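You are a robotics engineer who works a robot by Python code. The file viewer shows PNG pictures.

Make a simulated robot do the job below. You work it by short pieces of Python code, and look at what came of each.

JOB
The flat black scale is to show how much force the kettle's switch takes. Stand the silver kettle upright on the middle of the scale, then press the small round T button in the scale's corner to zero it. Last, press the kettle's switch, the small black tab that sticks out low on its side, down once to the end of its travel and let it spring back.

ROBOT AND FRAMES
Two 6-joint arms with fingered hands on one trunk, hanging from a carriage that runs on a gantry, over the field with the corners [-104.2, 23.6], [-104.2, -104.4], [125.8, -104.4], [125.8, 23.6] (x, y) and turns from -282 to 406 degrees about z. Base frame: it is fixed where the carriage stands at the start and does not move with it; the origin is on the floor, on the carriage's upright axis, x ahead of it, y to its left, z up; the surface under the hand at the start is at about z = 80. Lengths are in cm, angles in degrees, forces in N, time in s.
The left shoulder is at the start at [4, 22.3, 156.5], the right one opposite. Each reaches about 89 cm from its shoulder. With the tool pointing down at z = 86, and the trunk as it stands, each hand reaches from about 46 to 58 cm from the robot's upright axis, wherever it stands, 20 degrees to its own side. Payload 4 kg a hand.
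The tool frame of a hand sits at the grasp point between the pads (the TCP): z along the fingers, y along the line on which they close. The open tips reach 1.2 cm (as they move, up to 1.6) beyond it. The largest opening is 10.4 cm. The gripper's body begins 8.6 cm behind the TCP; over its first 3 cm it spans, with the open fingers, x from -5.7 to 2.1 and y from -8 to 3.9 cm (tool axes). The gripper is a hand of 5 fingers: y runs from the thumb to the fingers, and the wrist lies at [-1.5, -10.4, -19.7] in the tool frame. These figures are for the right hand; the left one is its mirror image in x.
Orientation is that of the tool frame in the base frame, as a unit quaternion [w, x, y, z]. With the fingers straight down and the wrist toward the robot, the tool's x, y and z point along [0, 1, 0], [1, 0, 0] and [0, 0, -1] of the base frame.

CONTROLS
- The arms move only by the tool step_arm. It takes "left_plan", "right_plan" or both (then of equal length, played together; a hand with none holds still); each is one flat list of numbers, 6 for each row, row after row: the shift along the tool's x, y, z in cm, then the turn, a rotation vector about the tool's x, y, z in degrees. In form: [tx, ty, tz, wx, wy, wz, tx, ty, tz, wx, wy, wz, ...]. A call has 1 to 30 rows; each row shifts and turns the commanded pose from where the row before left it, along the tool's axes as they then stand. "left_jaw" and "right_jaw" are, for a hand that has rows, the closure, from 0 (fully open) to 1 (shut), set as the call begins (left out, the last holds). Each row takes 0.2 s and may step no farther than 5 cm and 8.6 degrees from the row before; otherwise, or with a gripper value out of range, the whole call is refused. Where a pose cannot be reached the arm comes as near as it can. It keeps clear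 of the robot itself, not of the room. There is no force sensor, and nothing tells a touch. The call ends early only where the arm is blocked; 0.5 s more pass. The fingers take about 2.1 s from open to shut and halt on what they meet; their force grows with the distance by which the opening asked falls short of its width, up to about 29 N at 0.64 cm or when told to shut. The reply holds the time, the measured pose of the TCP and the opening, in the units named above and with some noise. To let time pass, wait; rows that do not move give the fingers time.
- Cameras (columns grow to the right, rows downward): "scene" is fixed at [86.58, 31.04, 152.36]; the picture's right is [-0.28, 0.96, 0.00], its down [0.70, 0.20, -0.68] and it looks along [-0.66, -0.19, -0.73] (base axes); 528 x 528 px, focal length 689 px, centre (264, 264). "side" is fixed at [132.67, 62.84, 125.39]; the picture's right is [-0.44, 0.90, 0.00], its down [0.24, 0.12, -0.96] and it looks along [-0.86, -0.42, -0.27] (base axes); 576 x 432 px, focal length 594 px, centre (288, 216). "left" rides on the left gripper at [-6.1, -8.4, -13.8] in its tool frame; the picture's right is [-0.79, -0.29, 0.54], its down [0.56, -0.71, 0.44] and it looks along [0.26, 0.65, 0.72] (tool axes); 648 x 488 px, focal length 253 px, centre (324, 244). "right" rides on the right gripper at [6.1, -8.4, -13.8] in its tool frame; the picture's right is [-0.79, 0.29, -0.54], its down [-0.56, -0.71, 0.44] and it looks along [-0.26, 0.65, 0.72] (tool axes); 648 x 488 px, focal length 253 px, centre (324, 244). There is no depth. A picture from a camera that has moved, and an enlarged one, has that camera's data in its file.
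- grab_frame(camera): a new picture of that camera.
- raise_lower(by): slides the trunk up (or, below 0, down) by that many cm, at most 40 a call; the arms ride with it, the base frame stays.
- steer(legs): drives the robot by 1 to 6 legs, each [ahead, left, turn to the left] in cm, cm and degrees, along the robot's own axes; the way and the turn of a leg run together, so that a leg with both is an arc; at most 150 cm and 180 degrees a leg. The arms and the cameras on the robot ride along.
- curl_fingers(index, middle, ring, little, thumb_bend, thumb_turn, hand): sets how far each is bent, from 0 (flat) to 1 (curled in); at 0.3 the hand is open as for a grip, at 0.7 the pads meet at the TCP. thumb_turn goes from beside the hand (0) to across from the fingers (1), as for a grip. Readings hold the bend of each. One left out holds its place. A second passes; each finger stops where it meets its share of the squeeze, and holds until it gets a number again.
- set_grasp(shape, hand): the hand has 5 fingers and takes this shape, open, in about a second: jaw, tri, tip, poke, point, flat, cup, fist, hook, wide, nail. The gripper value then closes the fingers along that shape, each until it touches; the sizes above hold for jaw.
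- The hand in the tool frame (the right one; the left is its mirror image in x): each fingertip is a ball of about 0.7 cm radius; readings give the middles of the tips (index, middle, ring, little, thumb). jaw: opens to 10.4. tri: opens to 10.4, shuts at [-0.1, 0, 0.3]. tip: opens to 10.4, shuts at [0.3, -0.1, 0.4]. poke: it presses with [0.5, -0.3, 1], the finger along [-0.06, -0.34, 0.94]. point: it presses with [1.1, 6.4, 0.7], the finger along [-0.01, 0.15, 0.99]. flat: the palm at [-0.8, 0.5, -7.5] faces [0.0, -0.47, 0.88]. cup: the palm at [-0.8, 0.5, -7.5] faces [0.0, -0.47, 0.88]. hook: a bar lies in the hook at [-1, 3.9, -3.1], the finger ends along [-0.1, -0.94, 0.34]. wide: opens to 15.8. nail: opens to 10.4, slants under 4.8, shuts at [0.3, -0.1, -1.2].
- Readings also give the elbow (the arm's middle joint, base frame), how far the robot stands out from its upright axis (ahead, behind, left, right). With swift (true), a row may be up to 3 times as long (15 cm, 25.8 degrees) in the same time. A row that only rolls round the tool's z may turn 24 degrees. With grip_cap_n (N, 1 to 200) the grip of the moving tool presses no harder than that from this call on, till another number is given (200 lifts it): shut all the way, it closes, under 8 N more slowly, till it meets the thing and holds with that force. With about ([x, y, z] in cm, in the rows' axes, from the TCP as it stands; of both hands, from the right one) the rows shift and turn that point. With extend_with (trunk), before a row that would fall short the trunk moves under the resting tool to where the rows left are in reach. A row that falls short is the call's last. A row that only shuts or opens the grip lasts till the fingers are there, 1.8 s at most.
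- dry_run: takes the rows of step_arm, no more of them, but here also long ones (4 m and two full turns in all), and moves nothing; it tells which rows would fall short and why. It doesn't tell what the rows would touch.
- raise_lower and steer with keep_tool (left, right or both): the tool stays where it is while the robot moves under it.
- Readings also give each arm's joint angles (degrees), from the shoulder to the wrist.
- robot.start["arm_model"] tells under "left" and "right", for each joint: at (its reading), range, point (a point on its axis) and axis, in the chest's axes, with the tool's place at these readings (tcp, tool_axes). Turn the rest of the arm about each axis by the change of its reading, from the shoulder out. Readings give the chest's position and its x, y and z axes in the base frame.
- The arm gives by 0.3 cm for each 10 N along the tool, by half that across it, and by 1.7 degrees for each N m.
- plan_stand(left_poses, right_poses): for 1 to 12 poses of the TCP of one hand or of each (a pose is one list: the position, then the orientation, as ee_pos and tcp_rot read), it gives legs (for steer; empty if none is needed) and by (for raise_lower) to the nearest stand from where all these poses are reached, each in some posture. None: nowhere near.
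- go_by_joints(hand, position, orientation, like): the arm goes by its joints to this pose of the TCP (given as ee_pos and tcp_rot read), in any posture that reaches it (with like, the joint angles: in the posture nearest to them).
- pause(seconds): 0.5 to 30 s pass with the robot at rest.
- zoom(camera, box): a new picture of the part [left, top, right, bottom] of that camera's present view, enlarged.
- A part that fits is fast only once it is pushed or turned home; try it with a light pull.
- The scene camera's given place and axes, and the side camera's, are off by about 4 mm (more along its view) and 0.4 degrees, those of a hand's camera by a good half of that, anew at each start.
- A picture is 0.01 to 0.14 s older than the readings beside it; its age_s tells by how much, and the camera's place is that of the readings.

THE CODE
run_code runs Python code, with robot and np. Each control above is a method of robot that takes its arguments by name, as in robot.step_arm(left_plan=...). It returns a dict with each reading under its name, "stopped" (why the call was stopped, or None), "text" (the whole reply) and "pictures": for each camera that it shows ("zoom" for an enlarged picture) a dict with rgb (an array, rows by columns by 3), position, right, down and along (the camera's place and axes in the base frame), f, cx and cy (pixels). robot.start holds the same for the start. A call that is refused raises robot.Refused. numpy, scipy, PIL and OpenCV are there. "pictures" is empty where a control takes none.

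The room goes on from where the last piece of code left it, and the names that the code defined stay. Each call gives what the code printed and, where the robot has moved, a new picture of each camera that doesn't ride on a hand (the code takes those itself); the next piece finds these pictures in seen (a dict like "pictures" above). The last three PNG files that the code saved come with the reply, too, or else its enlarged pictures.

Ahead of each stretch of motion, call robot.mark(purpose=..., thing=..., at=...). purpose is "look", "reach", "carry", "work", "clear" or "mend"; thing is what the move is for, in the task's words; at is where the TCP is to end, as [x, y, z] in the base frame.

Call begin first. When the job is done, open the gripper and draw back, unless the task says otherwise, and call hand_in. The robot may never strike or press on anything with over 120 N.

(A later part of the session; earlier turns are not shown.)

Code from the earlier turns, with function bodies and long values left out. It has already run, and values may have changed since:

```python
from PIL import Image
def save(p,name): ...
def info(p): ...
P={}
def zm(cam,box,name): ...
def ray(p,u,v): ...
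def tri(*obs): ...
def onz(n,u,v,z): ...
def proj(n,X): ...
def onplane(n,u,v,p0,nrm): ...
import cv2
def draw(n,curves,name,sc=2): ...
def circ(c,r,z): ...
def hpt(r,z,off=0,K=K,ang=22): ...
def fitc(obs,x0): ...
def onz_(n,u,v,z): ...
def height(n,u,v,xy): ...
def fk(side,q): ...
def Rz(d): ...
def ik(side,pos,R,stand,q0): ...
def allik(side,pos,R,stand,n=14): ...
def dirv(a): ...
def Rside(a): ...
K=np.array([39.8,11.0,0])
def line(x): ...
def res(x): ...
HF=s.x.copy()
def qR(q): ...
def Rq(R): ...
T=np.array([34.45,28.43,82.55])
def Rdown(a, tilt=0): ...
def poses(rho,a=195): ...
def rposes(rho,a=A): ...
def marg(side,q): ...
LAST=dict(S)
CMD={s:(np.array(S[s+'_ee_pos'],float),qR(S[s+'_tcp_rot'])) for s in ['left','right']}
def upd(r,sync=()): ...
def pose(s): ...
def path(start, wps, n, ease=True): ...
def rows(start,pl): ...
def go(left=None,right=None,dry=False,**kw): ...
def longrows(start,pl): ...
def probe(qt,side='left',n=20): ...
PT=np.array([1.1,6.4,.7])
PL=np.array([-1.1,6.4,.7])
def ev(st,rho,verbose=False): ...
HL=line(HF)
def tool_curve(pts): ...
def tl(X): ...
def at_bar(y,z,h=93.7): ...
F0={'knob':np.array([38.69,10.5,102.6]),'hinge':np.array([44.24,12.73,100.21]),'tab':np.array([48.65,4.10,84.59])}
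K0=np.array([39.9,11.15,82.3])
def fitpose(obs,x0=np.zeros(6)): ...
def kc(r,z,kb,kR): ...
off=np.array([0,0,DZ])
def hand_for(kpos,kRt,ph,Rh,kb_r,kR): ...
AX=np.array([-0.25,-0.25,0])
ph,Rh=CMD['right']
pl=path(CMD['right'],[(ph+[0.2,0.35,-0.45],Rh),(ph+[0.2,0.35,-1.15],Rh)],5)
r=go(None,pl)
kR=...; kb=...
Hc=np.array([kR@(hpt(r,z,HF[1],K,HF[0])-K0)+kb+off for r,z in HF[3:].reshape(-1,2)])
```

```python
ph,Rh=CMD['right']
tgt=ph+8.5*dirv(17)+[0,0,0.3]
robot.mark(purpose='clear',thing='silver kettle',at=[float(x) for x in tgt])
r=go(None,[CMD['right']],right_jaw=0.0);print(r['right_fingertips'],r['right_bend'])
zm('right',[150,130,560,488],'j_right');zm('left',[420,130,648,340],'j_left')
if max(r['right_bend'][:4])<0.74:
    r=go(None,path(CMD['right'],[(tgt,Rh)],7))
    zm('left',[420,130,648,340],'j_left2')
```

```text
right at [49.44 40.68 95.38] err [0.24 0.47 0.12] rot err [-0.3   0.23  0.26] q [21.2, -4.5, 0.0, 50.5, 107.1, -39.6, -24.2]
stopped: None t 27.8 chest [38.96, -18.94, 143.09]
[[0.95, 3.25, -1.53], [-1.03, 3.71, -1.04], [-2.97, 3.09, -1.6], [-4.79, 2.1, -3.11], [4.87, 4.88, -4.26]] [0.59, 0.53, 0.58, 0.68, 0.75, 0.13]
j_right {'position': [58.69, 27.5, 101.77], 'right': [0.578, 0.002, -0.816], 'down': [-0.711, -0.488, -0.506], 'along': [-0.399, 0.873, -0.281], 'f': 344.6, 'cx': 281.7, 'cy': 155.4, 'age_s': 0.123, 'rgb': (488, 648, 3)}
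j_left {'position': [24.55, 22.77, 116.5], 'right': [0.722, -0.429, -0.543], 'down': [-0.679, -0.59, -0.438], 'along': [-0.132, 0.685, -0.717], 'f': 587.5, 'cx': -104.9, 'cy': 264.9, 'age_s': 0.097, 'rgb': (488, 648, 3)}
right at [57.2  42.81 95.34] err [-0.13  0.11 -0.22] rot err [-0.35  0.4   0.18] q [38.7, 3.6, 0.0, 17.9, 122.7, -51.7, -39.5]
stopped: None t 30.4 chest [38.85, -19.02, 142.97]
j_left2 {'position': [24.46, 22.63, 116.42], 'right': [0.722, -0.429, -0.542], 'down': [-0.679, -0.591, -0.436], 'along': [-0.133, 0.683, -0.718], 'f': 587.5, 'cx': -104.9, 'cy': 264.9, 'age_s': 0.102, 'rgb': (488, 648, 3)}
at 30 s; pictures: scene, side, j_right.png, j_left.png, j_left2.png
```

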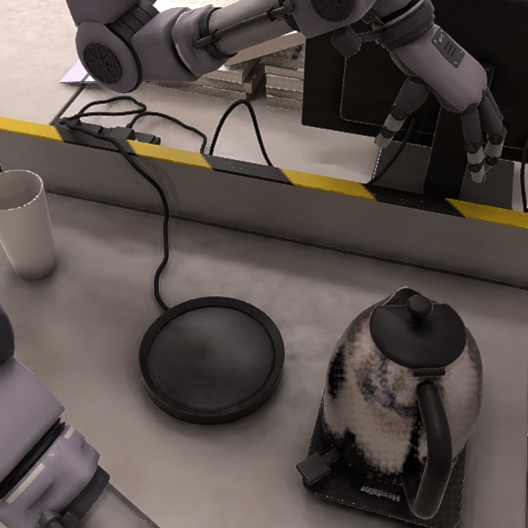

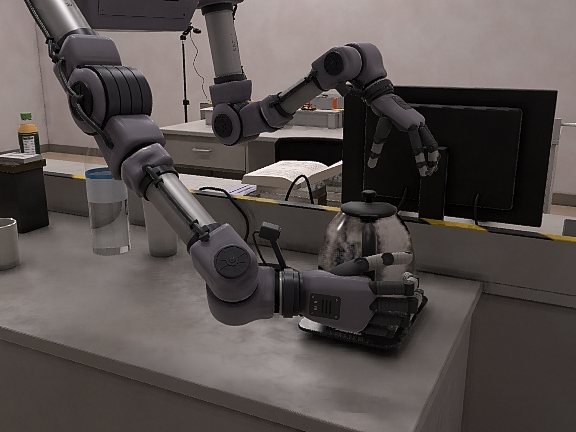

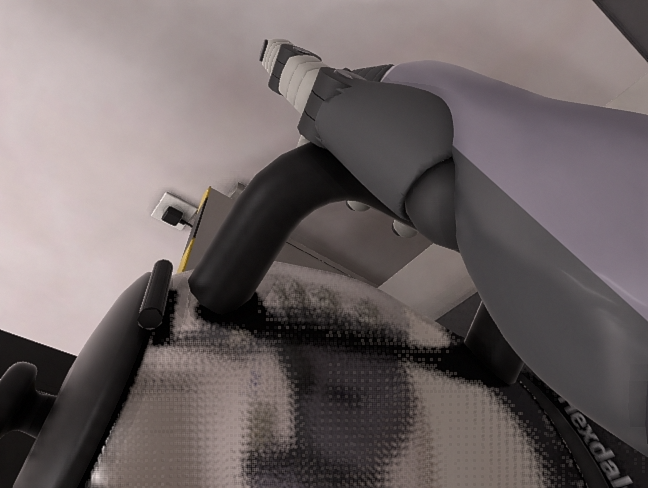

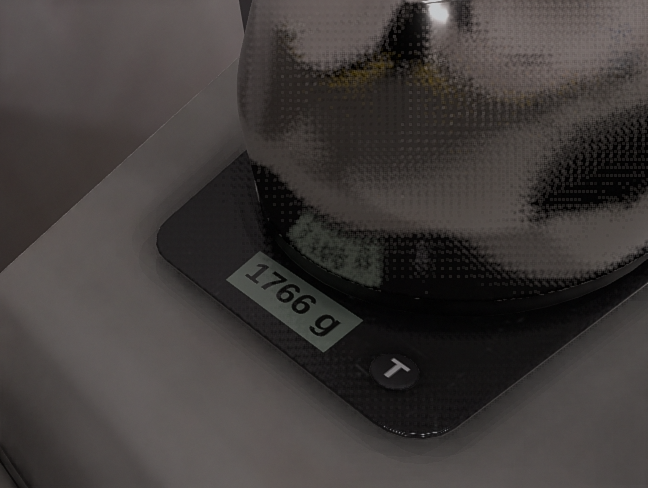

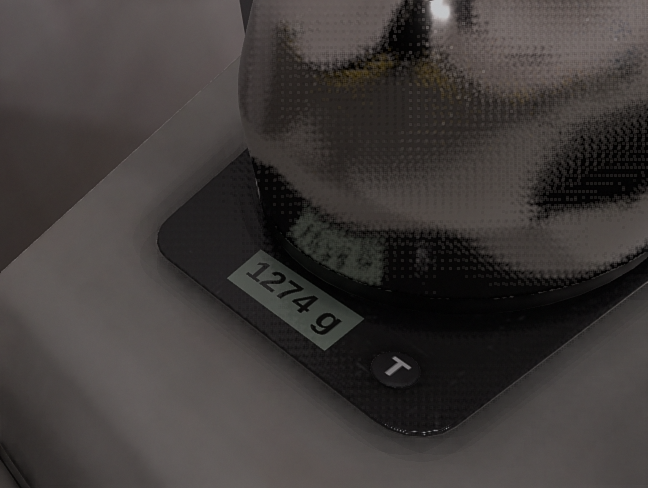

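```python
zm('scene',[285,430,365,500],'m_scene');zm('side',[320,170,410,230],'m_side3');zm('scene',[355,275,475,395],'m_scene2')
```

```text
m_scene {'position': [86.58, 31.04, 152.36], 'right': [-0.276, 0.961, 0.0], 'down': [0.701, 0.202, -0.684], 'along': [-0.658, -0.189, -0.729], 'f': 4547.5, 'cx': -138.6, 'cy': -1062.6, 'age_s': 0.114, 'rgb': (528, 528, 3)}
m_side3 {'position': [132.67, 62.84, 125.39], 'right': [-0.439, 0.898, 0.0], 'down': [0.245, 0.12, -0.962], 'along': [-0.864, -0.423, -0.272], 'f': 3798.1, 'cx': -204.8, 'cy': 318.4, 'age_s': 0.097, 'rgb': (432, 576, 3)}
m_scene2 {'position': [86.58, 31.04, 152.36], 'right': [-0.276, 0.961, 0.0], 'down': [0.701, 0.202, -0.684], 'along': [-0.658, -0.189, -0.729], 'f': 3031.7, 'cx': -400.4, 'cy': -48.4, 'age_s': 0.114, 'rgb': (528, 528, 3)}
at 30 s; pictures: m_scene.png, m_side3.png, m_scene2.png
```

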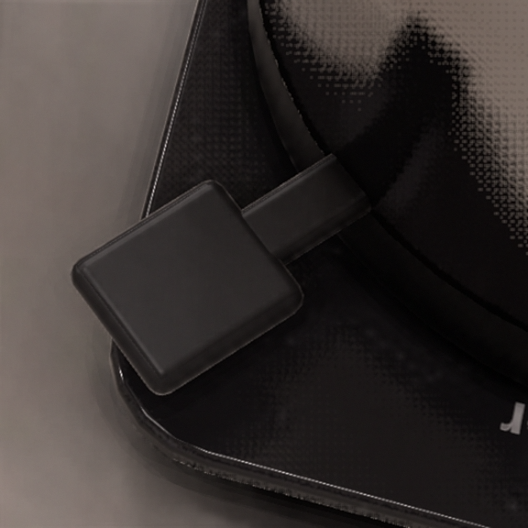

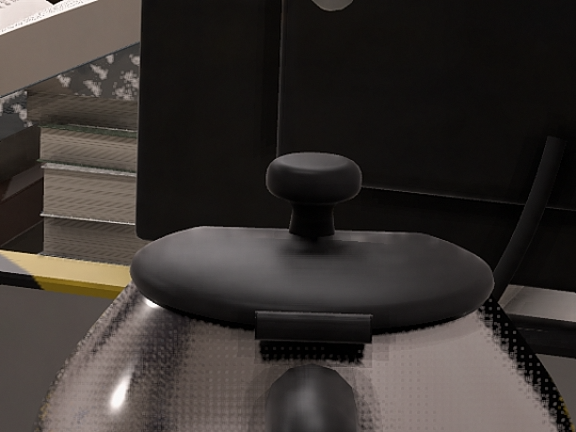

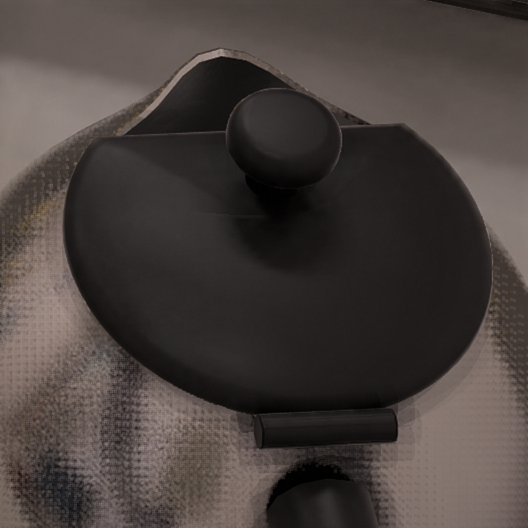

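```python
kb,kR=fitpose([('knob','m_scene2',283,132),('knob','m_side3',314,171),('hinge','m_scene2',326,427),('hinge','m_side3',313,326),('A','m_scene',82,268),('B','m_scene',159,371),('C','m_scene',290,288),('D','m_scene',211,186)],np.array([3,23,0,0,0,-2.]))
KC=kb+kR@AX;print('true bottom',KC)
TAB=kR@(F0['tab']-K0)+kb;print('tab',TAB,np.degrees(np.arctan2(*(TAB-KC)[1::-1])),np.linalg.norm((TAB-KC)[:2]))
print('T dist',np.linalg.norm((T-KC)[:2]))
ST=(38.87,-19.03,79.2,143.0)
TABr=TAB+off;Tr=T+off
for a in [130,140,150]:
  for tilt in [15,22]:
    R=Rdown(a,tilt);print(a,tilt,[(q.round(),pts[3].round(),pts[5].round()) for q,pts in allik('right',TABr-R@PT,R,ST)])
for a in [45,55,65]:
  for tilt in [0,8]:
    R=Rdown(a,tilt);q,e,pts=ik('left',Tr-R@PL,R,ST,LAST['left_joint angles']);print('L',a,tilt,q.round(),round(e,2),pts[3].round(),pts[5].round())
```

```text
bottom [44.   34.04 82.5 ] axis [0.   0.01 1.  ] tilt 0.4 toward 55.0 handle dir 19.8 rms 0.021
true bottom [43.73 33.8  82.5 ]
tab [52.41 26.59 84.8 ] -39.73048105386564 11.278691019751443
T dist 10.725283743982157
130 15 [(array([  -2.,    5.,    0.,   71., -118.,   48.,   95.]), array([ 65., -18., 109.]), array([ 68.,  12., 100.])), (array([ -3.,  -5.,   0.,  90.,  40., -58., -66.]), array([ 59., -17., 109.]), array([ 68.,  12., 100.]))]
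130 22 [(array([  -2.,    4.,    0.,   64., -103.,   46.,   80.]), array([ 65., -18., 109.]), array([69., 10., 97.])), (array([ -4.,  -2.,   0.,  87.,  54., -53., -73.]), array([ 60., -18., 108.]), array([69., 10., 97.]))]
140 15 [(array([   4.,    6.,    0.,   64., -115.,   57.,   87.]), array([ 66., -15., 109.]), array([ 71.,  15., 100.])), (array([  3.,  -2.,   0.,  85.,  47., -66., -73.]), array([ 61., -15., 109.]), array([ 71.,  15., 100.]))]
140 22 [(array([   4.,    6.,    0.,   57., -103.,   55.,   75.]), array([ 66., -14., 109.]), array([72., 14., 97.])), (array([  2.,   1.,   0.,  81.,  59., -62., -80.]), array([ 63., -15., 109.]), array([72., 14., 97.]))]
150 15 [(array([  11.,    7.,    0.,   55., -115.,   64.,   79.]), array([ 68., -11., 110.]), array([ 72.,  18., 100.])), (array([  9.,  -0.,   0.,  78.,  51., -73., -81.]), array([ 63., -11., 109.]), array([ 72.,  18., 100.]))]
150 22 [(array([  12.,    7.,    0.,   47., -104.,   64.,   68.]), array([ 68., -10., 110.]), array([74., 17., 97.])), (array([ 10.,   3.,   0.,  72.,  62., -70., -87.]), array([ 65., -11., 110.]), array([74., 17., 97.]))]
L 45 0 [ -7.  -5.   0.  96.  18. -59. -42.] 0.0 [ 21. -13. 109.] [ 21.  18. 103.]
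L 45 8 [-10.  -2.   0.  96.  29. -50. -47.] 0.0 [ 18. -14. 109.] [ 19.  16. 100.]
L 55 0 [-10. -10.   0.  97.   9. -54. -32.] 0.0 [ 23. -15. 109.] [ 23.  16. 103.]
L 55 8 [-13.  -7.   0.  97.  18. -44. -37.] 0.0 [ 21. -17. 109.] [ 21.  14. 100.]
L 65 0 [-12. -15.   0.  97.  -2. -49. -21.] 0.0 [ 25. -17. 110.] [ 25.  14. 103.]
L 65 8 [-15. -13.   0.  96.   5. -38. -26.] 0.0 [ 24. -18. 110.] [ 24.  12. 100.]
at 30 s; pictures: none, as the robot has not moved
```

```python
RT=Rdown(52,3);RB=Rdown(138,18)
robot.mark(purpose='reach',thing='T button',at=[float(x) for x in Tr-RT@PL])
r=upd(robot.set_grasp(shape='point',hand='left'));print(r['left_fingertips'],r['left_bend'])
HK=np.array([kR@(X-K0)+kb+off for X in HL])
def clear(X):
    d=np.linalg.norm(HK-X,axis=1).min()-1.1
    rr=np.linalg.norm((X-KC)[:2]);z=X[2]
    prof=np.array([(7.8,82),(8.1,86),(8.1,90),(7.8,93),(7.2,96),(7.2,100),(1.5,103)])
    pr=np.concatenate([np.linspace(prof[i],prof[i+1],10) for i in range(len(prof)-1)])
    return min(d,np.linalg.norm(pr-[rr,z],axis=1).min())
hovR=(TABr-RB@PT+[0,0,5]+2*dirv(-40),RB)
qh,e,_=ik('right',*hovR,ST,[3,0,0,85,50,-62,-75]);qa=np.array(LAST['right_joint angles']);print(qh,e)
def wfk(side,q):
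    p,R,pts=fk(side,q);return Rz(ST[2])@p+[ST[0],ST[1],ST[3]],Rz(ST[2])@R
qa_,e,_=ik('right',*CMD['right'],ST,qa)
n=16
tt=np.arange(1,n+1)/n;tt=0.6*tt+0.4*(0.5-0.5*np.cos(np.pi*tt))
plR=[wfk('right',qa_+(qh-qa_)*t) for t in tt]
plR=[(p+dirv(10)*3.5*np.sin(np.pi*t),R) for (p,R),t in zip(plR,tt)]
pts=np.array(LAST['right_fingertips']+[[6.1,-8.4,-13.8],[1,5.5,-2],[-1,6,-2],[3.3,0.2,-7.2],[-5,0,-7.5]])
print([round(min(clear(p+R@t) for t in pts),1) for p,R in plR])
hovL=(Tr-RT@PL+[0,0,2.2],RT)
plL=path(CMD['left'],[(hovL[0]+[-2,0,6],Rdown(57,2)),hovL],n)
ptl=np.array(LAST['left_fingertips']+[[-6.1,-8.4,-13.8],[-1.1,5.6,-4],[-1.1,3.4,-8.4],[-2.7,-3,-10]])
print([round(min(clear(p+R@t) for t in ptl),1) for p,R in plL])
go(plL,plR,dry=True)
```

```text
[[-1.09, 6.25, 0.17], [1.02, -0.81, -5.49], [2.59, -0.97, -5.69], [4.21, -1.25, -6.15], [-2.05, 3.31, -2.68]] [0.26, 0.98, 0.96, 0.96, 0.94, 0.84]
[ -2.46   0.92   0.    97.63  49.85 -68.13 -66.45] 1.5585301783363768e-10
[np.float64(6.0), np.float64(5.7), np.float64(4.8), np.float64(3.5), np.float64(2.2), np.float64(1.2), np.float64(1.1), np.float64(0.9), np.float64(1.6), np.float64(2.8), np.float64(4.2), np.float64(4.4), np.float64(4.9), np.float64(5.6), np.float64(6.2), np.float64(6.8)]
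[np.float64(14.1), np.float64(13.2), np.float64(12.2), np.float64(11.2), np.float64(10.2), np.float64(9.3), np.float64(8.3), np.float64(7.2), np.float64(6.3), np.float64(5.5), np.float64(4.7), np.float64(4.1), np.float64(3.7), np.float64(3.3), np.float64(3.0), np.float64(2.9)]
right hand would fall short: row 1, 3 (row 1: the arm is stretched; short by 0.5 cm and 2.0 degrees; another posture of the arm reaches the last pose; with extend_with the robot looks for a place from which the rows are in reach)
left fingertips at the last pose, as now bent (base frame): [[34.4, 28.3, 84.8], [28.3, 23.8, 90.0], [26.7, 24.5, 90.2], [25.4, 25.4, 90.7], [33.2, 25.3, 87.4]]
right fingertips at the last pose, as now bent (base frame): [[56.8, 23.0, 90.5], [57.6, 24.8, 90.1], [59.5, 25.7, 90.4], [61.8, 26.2, 91.6], [53.7, 20.5, 93.5]]
at 32 s; pictures: scene, side
```

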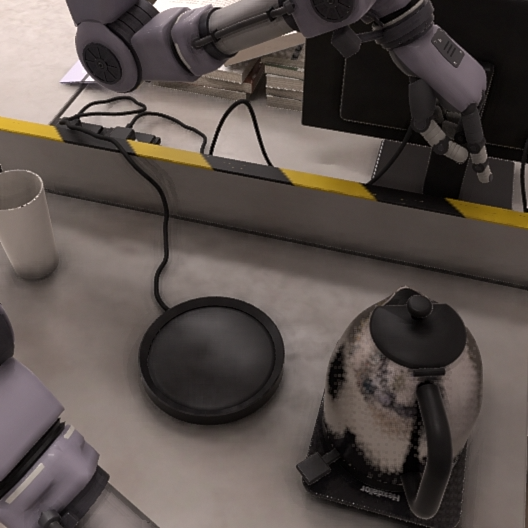

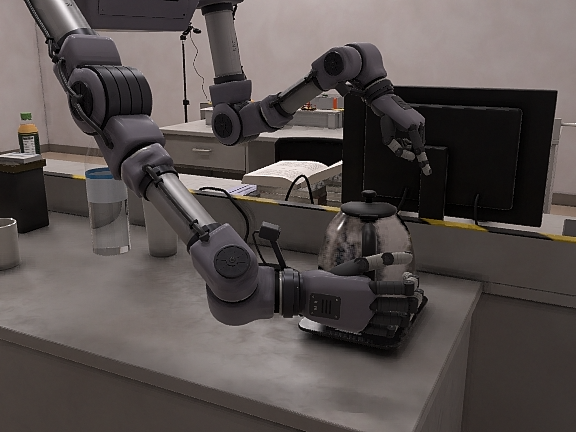

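```python
for b in [np.array([0,5,0,0,0,14,0]),np.array([0,7,0,4,0,12,0]),np.array([0,4,0,6,0,20,0])]:
    plR=[wfk('right',qa_+(qh-qa_)*t+b*np.sin(np.pi*t)) for t in tt]
    print([float(round(min(clear(p+R@t) for t in pts),1)) for p,R in plR])
b=np.array([0,6,0,4,0,14,0])
plR=[wfk('right',qa_+(qh-qa_)*t+b*np.sin(np.pi*t)) for t in tt]
print([float(round(min(clear(p+R@t) for t in pts),1)) for p,R in plR]);print(np.array([p for p,R in plR]).round(1).tolist())
PL=np.array([-1.09,6.25,0.17])  # middle of the left index tip
hovL=(Tr-RT@PL+[0,0,0.7+1.5],RT)
plL=path(CMD['left'],[(hovL[0]+[-2,0,6],Rdown(57,2)),hovL],n)
go(plL,plR,dry=True)
```

```text
[6.7, 7.3, 7.3, 7.3, 7.3, 7.3, 6.7, 5.8, 5.1, 5.0, 5.0, 5.4, 6.0, 6.0, 6.4, 6.8]
[7.1, 8.0, 8.3, 8.7, 9.1, 9.2, 8.5, 7.4, 6.4, 6.2, 5.7, 5.9, 6.6, 6.4, 6.6, 6.8]
[7.1, 8.1, 8.6, 9.0, 9.3, 9.3, 8.6, 7.2, 5.5, 4.4, 4.1, 4.3, 5.2, 5.8, 6.2, 6.8]
[7.1, 7.9, 8.2, 8.5, 8.8, 8.8, 8.1, 6.8, 5.8, 5.5, 5.1, 5.4, 6.2, 6.2, 6.5, 6.8]
[[58.1, 42.4, 94.7], [59.0, 42.0, 93.7], [60.1, 41.4, 92.6], [61.4, 40.8, 91.6], [62.5, 40.0, 90.8], [63.5, 39.0, 90.1], [64.0, 37.8, 89.5], [64.1, 36.4, 89.2], [63.7, 34.8, 88.9], [63.0, 32.9, 88.6], [62.2, 31.0, 88.4], [61.3, 28.9, 88.2], [60.5, 26.9, 88.0], [60.0, 25.0, 88.0], [59.6, 23.4, 88.0], [59.4, 21.9, 88.0]]
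Traceback (most recent call last):
  File "code38", line 11, in <module>
    go(plL,plR,dry=True)
    ~~^^^^^^^^^^^^^^^^^^
  File "code13", line 31, in go
    if pl is not None: args[s+'_plan']=rows(CMD[s],pl)
                                       ~~~~^^^^^^^^^^^
  File "code13", line 26, in rows
    assert np.linalg.norm(a[:,:3],axis=1).max()<5 and np.linalg.norm(a[:,3:],axis=1).max()<8.6,(np.linalg.norm(a[:,:3],axis=1).max(),np.linalg.norm(a[:,3:],axis=1).max())
           ^^^^^^^^^^^^^^^^^^^^^^^^^^^^^^^^^^^^^^^^^^^^^^^^^^^^^^^^^^^^^^^^^^^^^^^^^^^^^^^^^^^
AssertionError: (np.float64(2.2276783526466404), np.float64(8.731782492549785))
at 32 s; pictures: none, as the robot has not moved
```

```python
n=18;tt=np.arange(1,n+1)/n;tt=0.65*tt+0.35*(0.5-0.5*np.cos(np.pi*tt))
b=np.array([0,4.5,0,0,0,12,0])
plR=[wfk('right',qa_+(qh-qa_)*t+b*np.sin(np.pi*t)) for t in tt]
print([float(round(min(clear(p+R@t) for t in pts),1)) for p,R in plR], min((p+R@t)[2] for p,R in plR for t in pts))
plL=path(CMD['left'],[(hovL[0]+[-2,0,6],Rdown(57,2)),hovL],n)
txt=robot.dry_run(left_plan=rows(CMD['left'],plL),right_plan=rows(CMD['right'],plR))['text'];print(txt)
if 'fall short' not in txt:
    robot.mark(purpose='reach',thing='T button',at=[float(x) for x in hovL[0]])
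    r=go(plL,plR);print(r['left_fingertips'])
    r=robot.grab_frame(camera='left');P['n_left']=r['pictures']['left'];save(P['n_left'],'n_left.png')
    zm('scene',[280,270,400,390],'n_scene');zm('side',[290,240,380,310],'n_side')
```

```text
[6.6, 7.0, 6.9, 6.7, 6.5, 6.3, 6.1, 5.5, 4.8, 4.5, 4.3, 4.5, 4.9, 5.7, 5.7, 5.9, 6.4, 6.8] 86.39489856607815
every row is in reach
left fingertips at the last pose, as now bent (base frame): [[34.5, 28.4, 84.3], [28.4, 24.0, 89.5], [26.9, 24.6, 89.7], [25.5, 25.5, 90.2], [33.3, 25.4, 86.9]]
right fingertips at the last pose, as now bent (base frame): [[56.8, 23.1, 90.5], [57.6, 24.9, 90.1], [59.5, 25.8, 90.4], [61.8, 26.2, 91.5], [53.6, 20.5, 93.5]]
left at [29.78 24.14 83.99] err [ 0.04 -0.04 -0.15] rot err [ 0.26 -0.03 -0.06] q [-11.1, -8.2, 0.0, 100.2, 14.3, -54.5, -36.1]
right at [59.13 21.85 87.91] err [-0.23 -0.06 -0.13] rot err [-0.17  0.11 -0.08] q [-2.5, 0.8, 0.0, 97.6, 49.8, -68.1, -66.3]
stopped: None t 36.8 chest [38.86, -19.0, 142.98]
[[-1.1, 5.89, 0.36], [1.05, -0.76, -5.72], [2.6, -0.91, -6.32], [4.23, -1.15, -6.68], [-1.77, 2.99, -2.66]]
n_scene {'position': [86.58, 31.04, 152.36], 'right': [-0.276, 0.961, 0.0], 'down': [0.701, 0.202, -0.684], 'along': [-0.658, -0.189, -0.729], 'f': 3031.7, 'cx': -70.4, 'cy': -26.4, 'age_s': 0.101, 'rgb': (528, 528, 3)}
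n_side {'position': [132.67, 62.84, 125.39], 'right': [-0.439, 0.898, 0.0], 'down': [0.245, 0.12, -0.962], 'along': [-0.864, -0.423, -0.272], 'f': 3662.5, 'cx': -2.1, 'cy': -148.1, 'age_s': 0.117, 'rgb': (432, 576, 3)}
at 37 s; pictures: scene, side, n_left.png, n_scene.png, n_side.png
```

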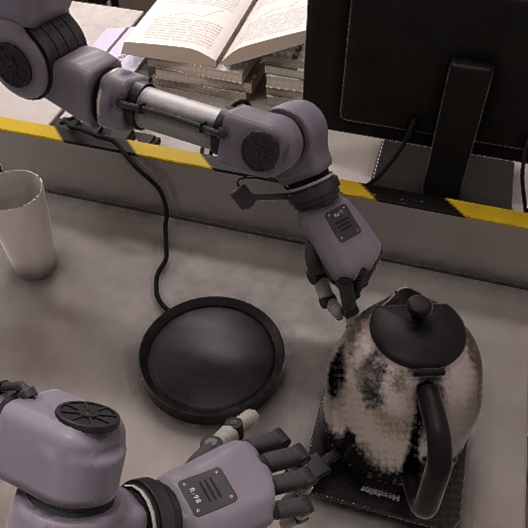

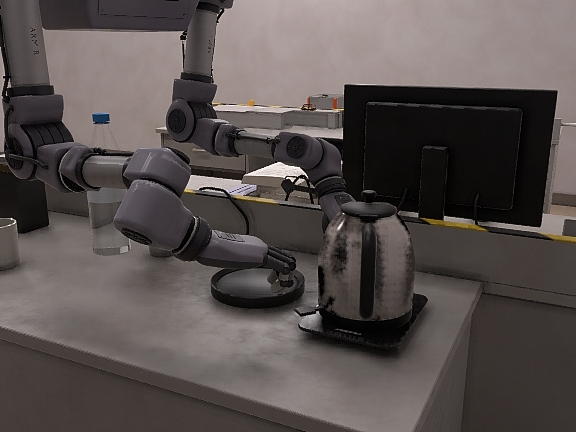

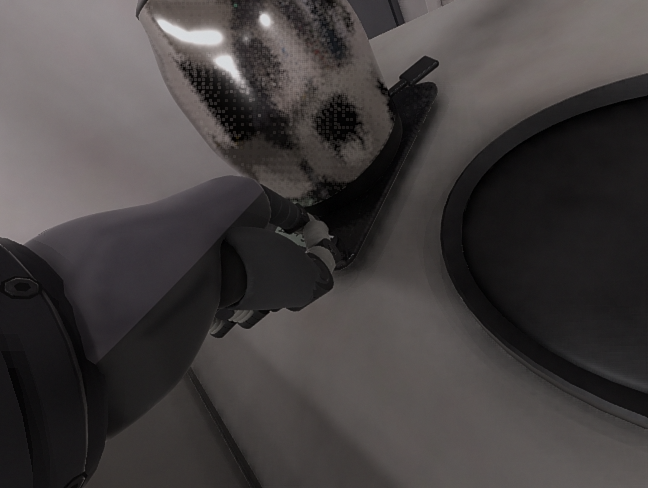

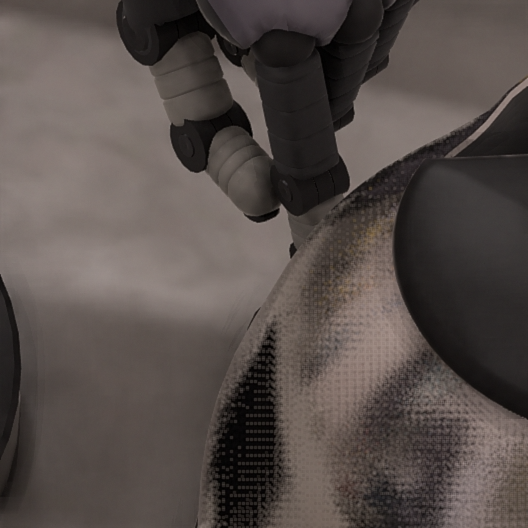

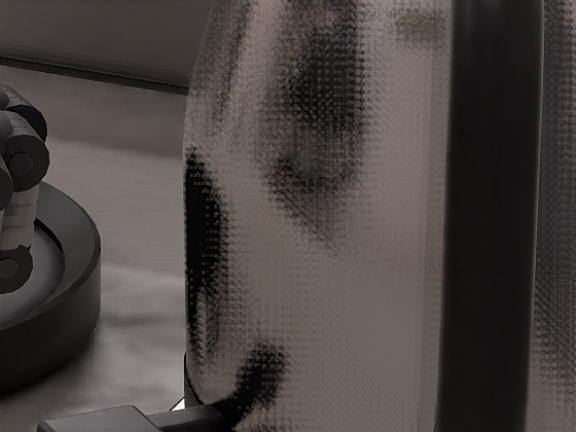

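```python
def bright(n,g=0.55):
    im=np.array(P[n]['rgb']).astype(float);Image.fromarray(np.clip((im/255)**g*255,0,255).astype(np.uint8)).save(n+'.png')
zm('left',[260,190,380,290],'o_left');bright('o_left')
r=robot.grab_frame(camera='right');P['o_right']=r['pictures']['right'];bright('o_right',0.7)
p,R=pose('left');tip=p+R@np.array(LAST['left_fingertips'][0]);print('tip',tip,'T',Tr)
print(proj('o_left',tip),proj('o_left',Tr),proj('o_right',tip),proj('o_right',Tr))
u,v=proj('o_right',Tr)
if 0<u<648 and 0<v<488:
    zm('right',[max(u-50,0),max(v-45,0),min(u+50,648),min(v+35,488)],'o_right2');bright('o_right2');print(proj('o_right2',tip),proj('o_right2',Tr))
```

```text
o_left {'position': [29.03, 13.05, 97.21], 'right': [0.462, -0.687, -0.561], 'down': [-0.859, -0.19, -0.475], 'along': [0.22, 0.701, -0.678], 'f': 1233.8, 'cx': 343.5, 'cy': 263.5, 'age_s': 0.122, 'rgb': (488, 648, 3)}
tip [34.28 28.11 83.96] T [34.45 28.43 82.1 ]
[313.95 199.3 ] [365.81 241.42] [253.47 150.56] [249.72 162.66]
o_right2 {'position': [64.32, 9.1, 98.53], 'right': [0.45, 0.66, 0.601], 'down': [0.771, 0.053, -0.635], 'along': [-0.451, 0.749, -0.485], 'f': 1542.2, 'cx': 777.2, 'cy': 770.4, 'age_s': 0.114, 'rgb': (488, 648, 3)}
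[346.92 200.36] [324.08 274.2 ]
at 37 s; pictures: o_left.png, o_right.png, o_right2.png
```

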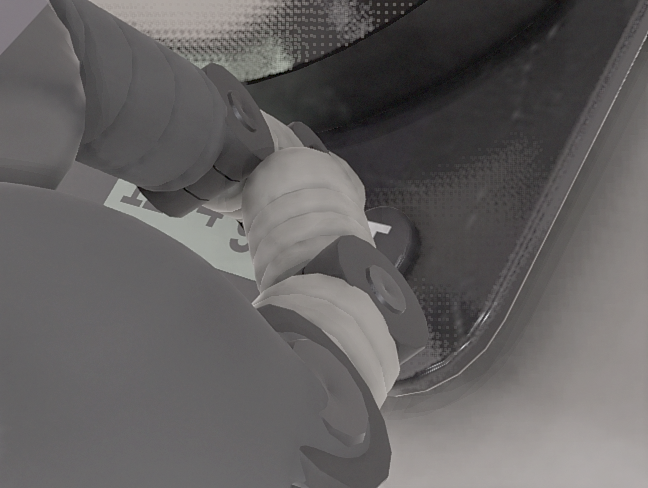

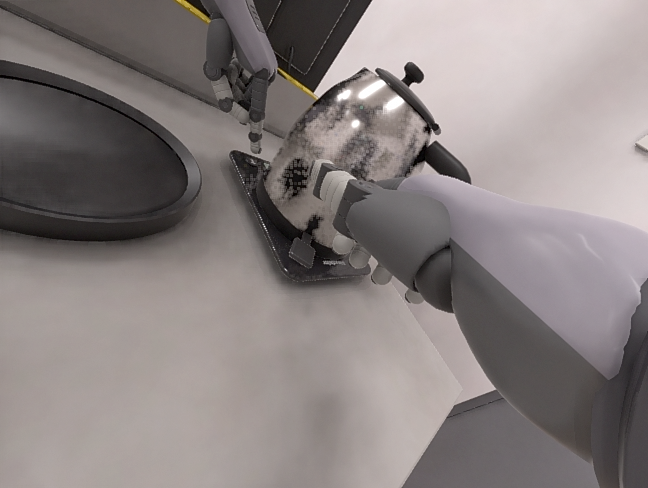

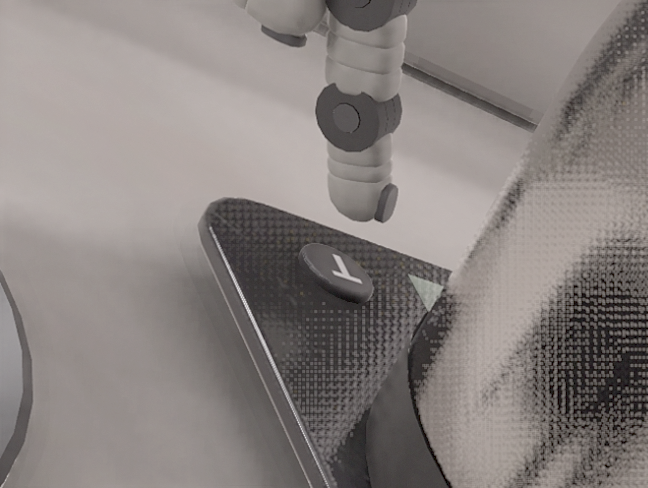

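```python
pL,RL=CMD['left']
down=pL+[0.17,0.28,-1.7]
robot.mark(purpose='work',thing='T button',at=[float(x) for x in down])
r=go(path(CMD['left'],[(pL+[0.17,0.28,-0.8],RL),(down,RL)],5),None);print(r['left_fingertips'])
zm('right',[200,118,300,198],'p_right');bright('p_right');zm('left',[260,190,380,290],'p_left');bright('p_left')
```

```text
left at [30.14 24.47 82.34] err [ 0.23  0.01 -0.1 ] rot err [ 0.55 -0.25  0.05] q [-10.0, -7.7, 0.0, 96.3, 15.2, -51.5, -36.8]
stopped: None t 38.3 chest [38.85, -19.0, 142.99]
[[-1.1, 5.89, 0.36], [1.05, -0.76, -5.72], [2.6, -0.91, -6.32], [4.23, -1.15, -6.68], [-1.77, 2.99, -2.66]]
p_right {'position': [64.3, 9.11, 98.52], 'right': [0.45, 0.66, 0.601], 'down': [0.77, 0.053, -0.635], 'along': [-0.451, 0.749, -0.485], 'f': 1542.2, 'cx': 775.4, 'cy': 768.6, 'age_s': 0.124, 'rgb': (488, 648, 3)}
p_left {'position': [29.1, 13.45, 95.62], 'right': [0.465, -0.686, -0.56], 'down': [-0.858, -0.192, -0.477], 'along': [0.22, 0.702, -0.678], 'f': 1233.8, 'cx': 343.5, 'cy': 263.5, 'age_s': 0.099, 'rgb': (488, 648, 3)}
at 38 s; pictures: scene, side, p_right.png, p_left.png
```

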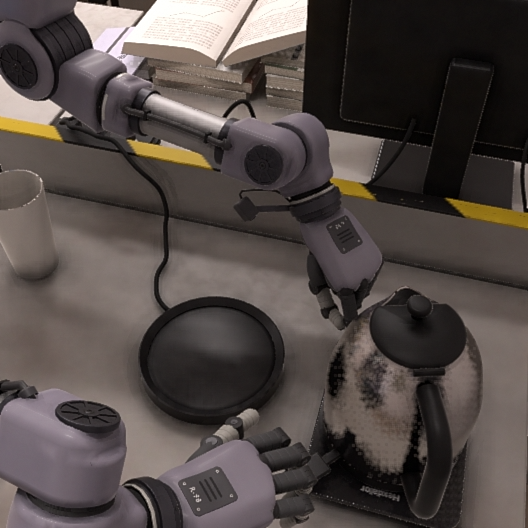

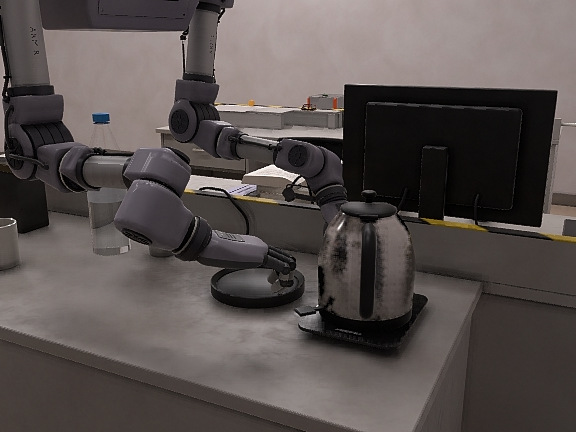

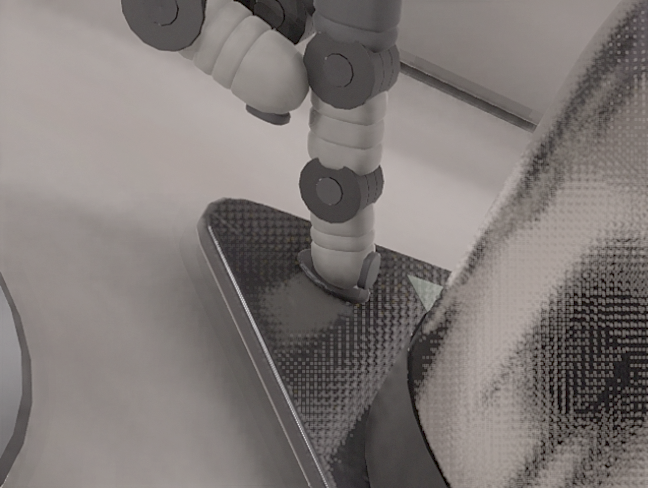

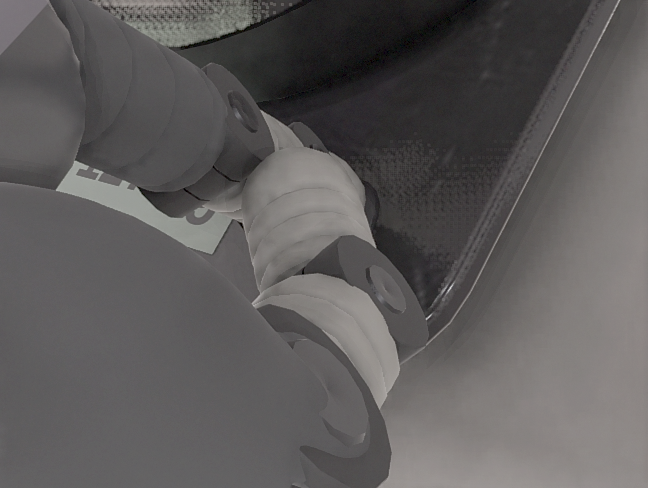

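```python
a=np.array(P['o_right2']['rgb'])[200:330,270:420].astype(float);b=np.array(P['p_right']['rgb'])[200:330,268:418].astype(float)
im=np.concatenate([a,b],1);im=np.clip((im/255)**0.5*300,0,255).astype(np.uint8)
Image.fromarray(cv2.resize(im,None,fx=4,fy=4,interpolation=cv2.INTER_CUBIC)).save('cmp.png')
zm('left',[258,210,312,250],'p_left2');bright('p_left2')
```

```text
p_left2 {'position': [29.1, 13.45, 95.62], 'right': [0.465, -0.686, -0.56], 'down': [-0.858, -0.192, -0.477], 'along': [0.22, 0.702, -0.678], 'f': 3033.9, 'cx': 792.0, 'cy': 412.0, 'age_s': 0.099, 'rgb': (488, 648, 3)}
at 38 s; pictures: cmp.png, p_left2.png
```

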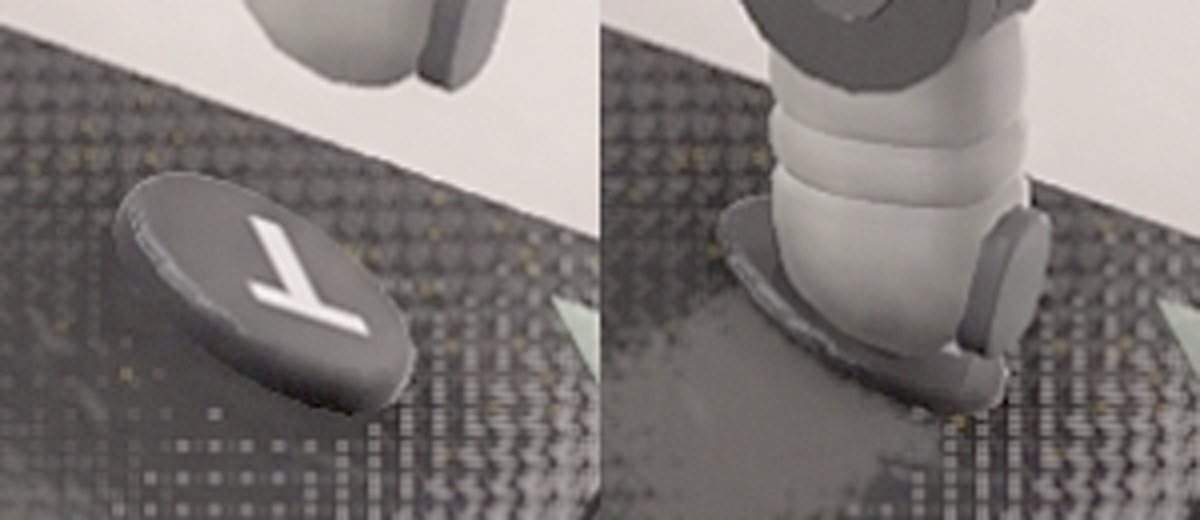

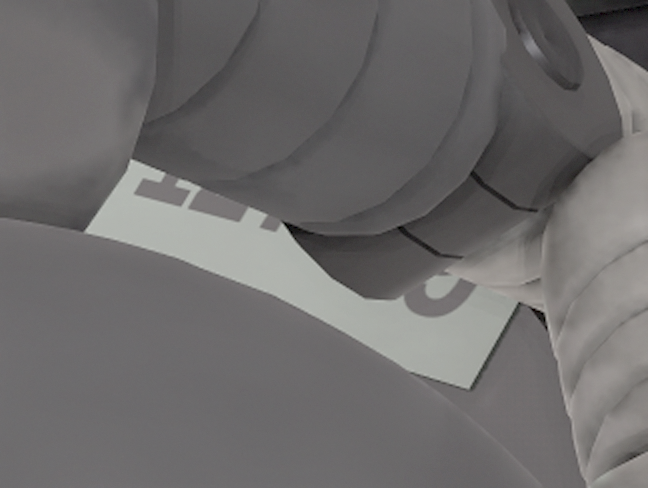

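```python
pL,RL=CMD['left']
r=go([(pL+[0,0,-0.12],RL),(pL+[0,0,-0.22],RL)],None);print(r['left_fingertips'])
zm('right',[200,118,300,198],'q_right');zm('left',[258,210,312,250],'q_left2');bright('q_left2')
a=np.array(P['p_right']['rgb'])[200:330,268:418].astype(float);b=np.array(P['q_right']['rgb'])[200:330,268:418].astype(float)
im=np.concatenate([a,b],1);im=np.clip((im/255)**0.5*300,0,255).astype(np.uint8)
Image.fromarray(cv2.resize(im,None,fx=4,fy=4,interpolation=cv2.INTER_CUBIC)).save('cmp.png')
RV=Rdown(64,2);view=(np.array([28,28.5,90.])-RV@PL,RV)
robot.mark(purpose='clear',thing='T button',at=[float(x) for x in view[0]])
r=go(path(CMD['left'],[(pL+[-0.1,0,2.0],RL),view],9),None)
zm('left',[290,150,420,250],'q_left');bright('q_left')
```

```text
left at [29.95 24.46 82.11] err [ 0.04  0.   -0.11] rot err [ 0.33 -0.17  0.04] q [-10.0, -7.7, 0.0, 96.0, 15.2, -51.3, -36.9]
stopped: None t 39.2 chest [38.85, -19.0, 142.99]
[[-1.25, 6.36, -0.06], [1.05, -0.76, -5.72], [2.6, -0.91, -6.32], [4.23, -1.15, -6.68], [-1.77, 2.99, -2.66]]
q_right {'position': [64.31, 9.11, 98.53], 'right': [0.45, 0.66, 0.601], 'down': [0.77, 0.053, -0.635], 'along': [-0.451, 0.749, -0.485], 'f': 1542.2, 'cx': 775.4, 'cy': 768.6, 'age_s': 0.12, 'rgb': (488, 648, 3)}
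q_left2 {'position': [29.17, 13.38, 95.52], 'right': [0.462, -0.688, -0.559], 'down': [-0.859, -0.192, -0.474], 'along': [0.219, 0.7, -0.68], 'f': 3033.9, 'cx': 792.0, 'cy': 412.0, 'age_s': 0.095, 'rgb': (488, 648, 3)}
left at [24.23 23.2  89.9 ] err [-0.05 -0.16 -0.05] rot err [ 0.47 -0.    0.1 ] q [-16.1, -4.2, 0.0, 114.2, 8.0, -60.5, -19.4]
stopped: None t 41.5 chest [38.87, -18.99, 142.98]
q_left {'position': [25.95, 12.47, 103.31], 'right': [0.591, -0.585, -0.555], 'down': [-0.804, -0.375, -0.461], 'along': [0.062, 0.719, -0.692], 'f': 1233.8, 'cx': 172.7, 'cy': 458.7, 'age_s': 0.118, 'rgb': (488, 648, 3)}
at 41 s; pictures: scene, side, q_left2.png, cmp.png, q_left.png
```

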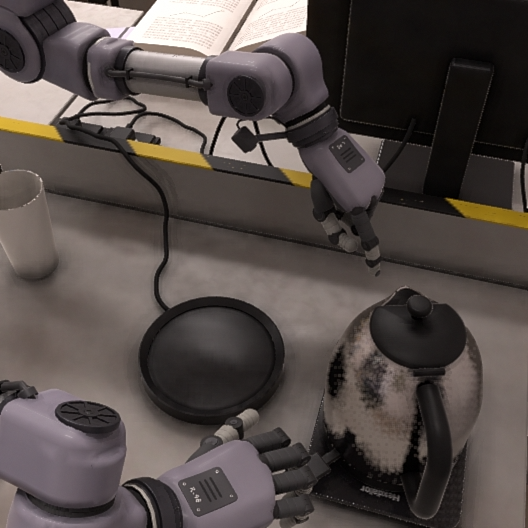

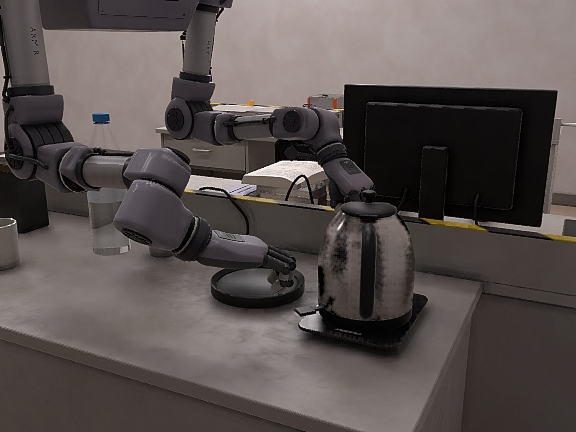

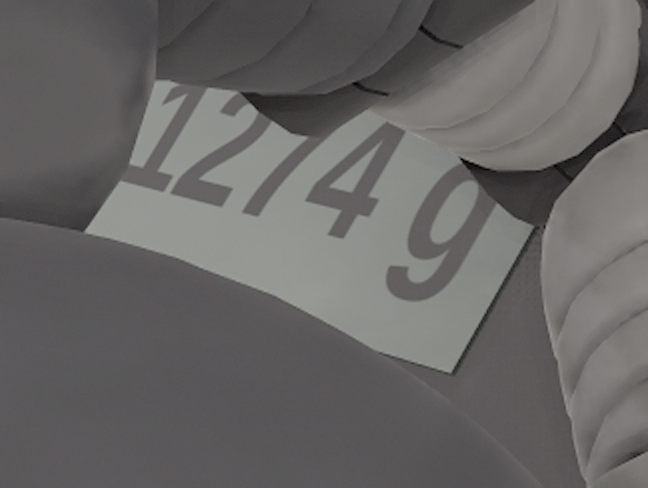

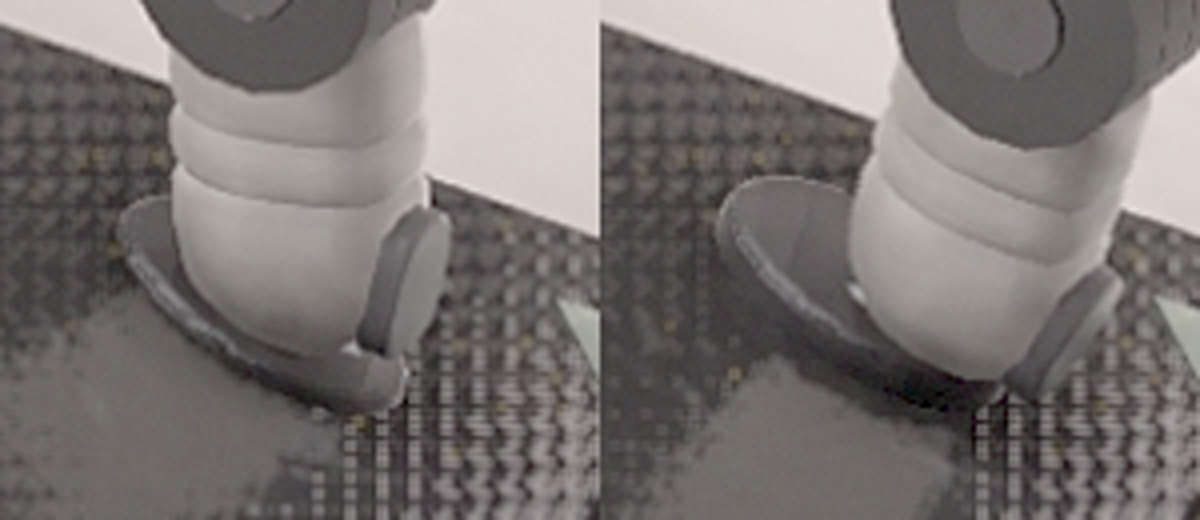

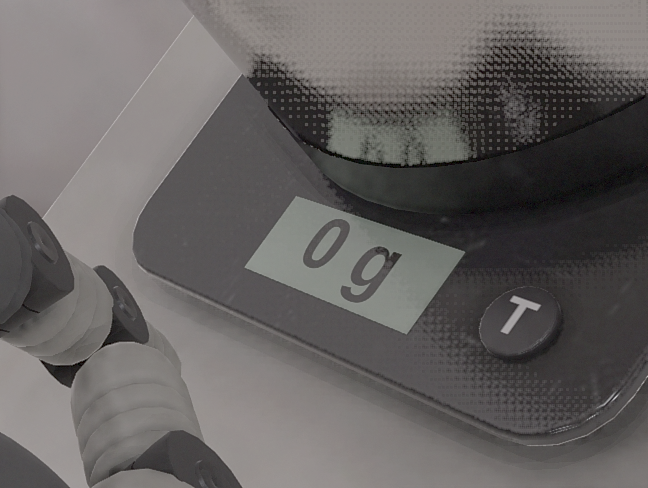

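```python
robot.mark(purpose='reach',thing="kettle's switch",at=[float(x) for x in TABr+[0,0,2]])
r=upd(robot.set_grasp(shape='poke',hand='right'));print(r['right_fingertips'],r['right_bend'])
PK=np.array(r['right_fingertips'][0])
body=np.array([[-1,3.2,-3.6],[-3,3.1,-3.9],[-5,2.4,-4.8],[1.1,2.2,-4],[1.1,3.4,-8.4],[-1,3.6,-8.2],[-1,1,-2.5]])
for a in [135,142,150]:
  for tilt in [20,26]:
    R=Rdown(a,tilt);pos=TABr+0.2*dirv(-40)+[0,0,0.7]-R@PK
    q,e,pp=ik('right',pos,R,ST,LAST['right_joint angles']);print(a,tilt,q.round(),round(e,2),[float(round(clear(pos+R@t),1)) for t in body])
zm('scene',[130,380,350,528],'r_scene');zm('side',[190,220,340,330],'r_side');zm('left',[400,20,580,150],'r_left');bright('r_left')
```

```text
[[0.67, 0.39, 0.44], [-0.95, -0.36, -4.46], [-2.59, -0.65, -5.11], [-4.23, -0.88, -5.62], [1.17, 0.0, -3.6]] [0.7, 0.91, 0.92, 0.92, 1.0, 0.94]
135 20 [  3.  -8.   0.  85.  44. -60. -71.] 0.0 [2.4, 3.3, 5.1, 3.2, 4.0, 4.1, 4.1]
135 26 [  2.  -6.   0.  84.  55. -58. -76.] 0.0 [2.9, 3.8, 5.6, 3.7, 5.0, 5.0, 4.4]
142 20 [  6.  -7.   0.  82.  48. -66. -75.] 0.0 [2.2, 2.8, 4.5, 3.2, 4.1, 3.9, 3.9]
142 26 [  6.  -4.   0.  80.  58. -63. -80.] 0.0 [2.7, 3.3, 5.0, 3.7, 5.0, 4.8, 4.2]
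150 20 [ 10.  -5.   0.  77.  51. -72. -81.] 0.0 [2.0, 2.3, 3.8, 3.3, 4.1, 3.6, 3.7]
150 26 [ 10.  -2.   0.  75.  61. -70. -85.] 0.0 [2.5, 2.8, 4.3, 3.8, 5.1, 4.6, 4.0]
r_scene {'position': [86.58, 31.04, 152.36], 'right': [-0.276, 0.961, 0.0], 'down': [0.701, 0.202, -0.684], 'along': [-0.658, -0.189, -0.729], 'f': 1653.6, 'cx': 321.6, 'cy': -105.6, 'age_s': 0.122, 'rgb': (528, 528, 3)}
r_side {'position': [132.67, 62.84, 125.39], 'right': [-0.439, 0.898, 0.0], 'down': [0.245, 0.12, -0.962], 'along': [-0.864, -0.423, -0.272], 'f': 2278.9, 'cx': 376.3, 'cy': -10.6, 'age_s': 0.105, 'rgb': (432, 576, 3)}
r_left {'position': [25.96, 12.49, 103.27], 'right': [0.59, -0.586, -0.555], 'down': [-0.805, -0.374, -0.461], 'along': [0.062, 0.719, -0.692], 'f': 910.2, 'cx': -273.6, 'cy': 816.4, 'age_s': 0.11, 'rgb': (488, 648, 3)}
at 43 s; pictures: scene, side, r_scene.png, r_side.png, r_left.png
```

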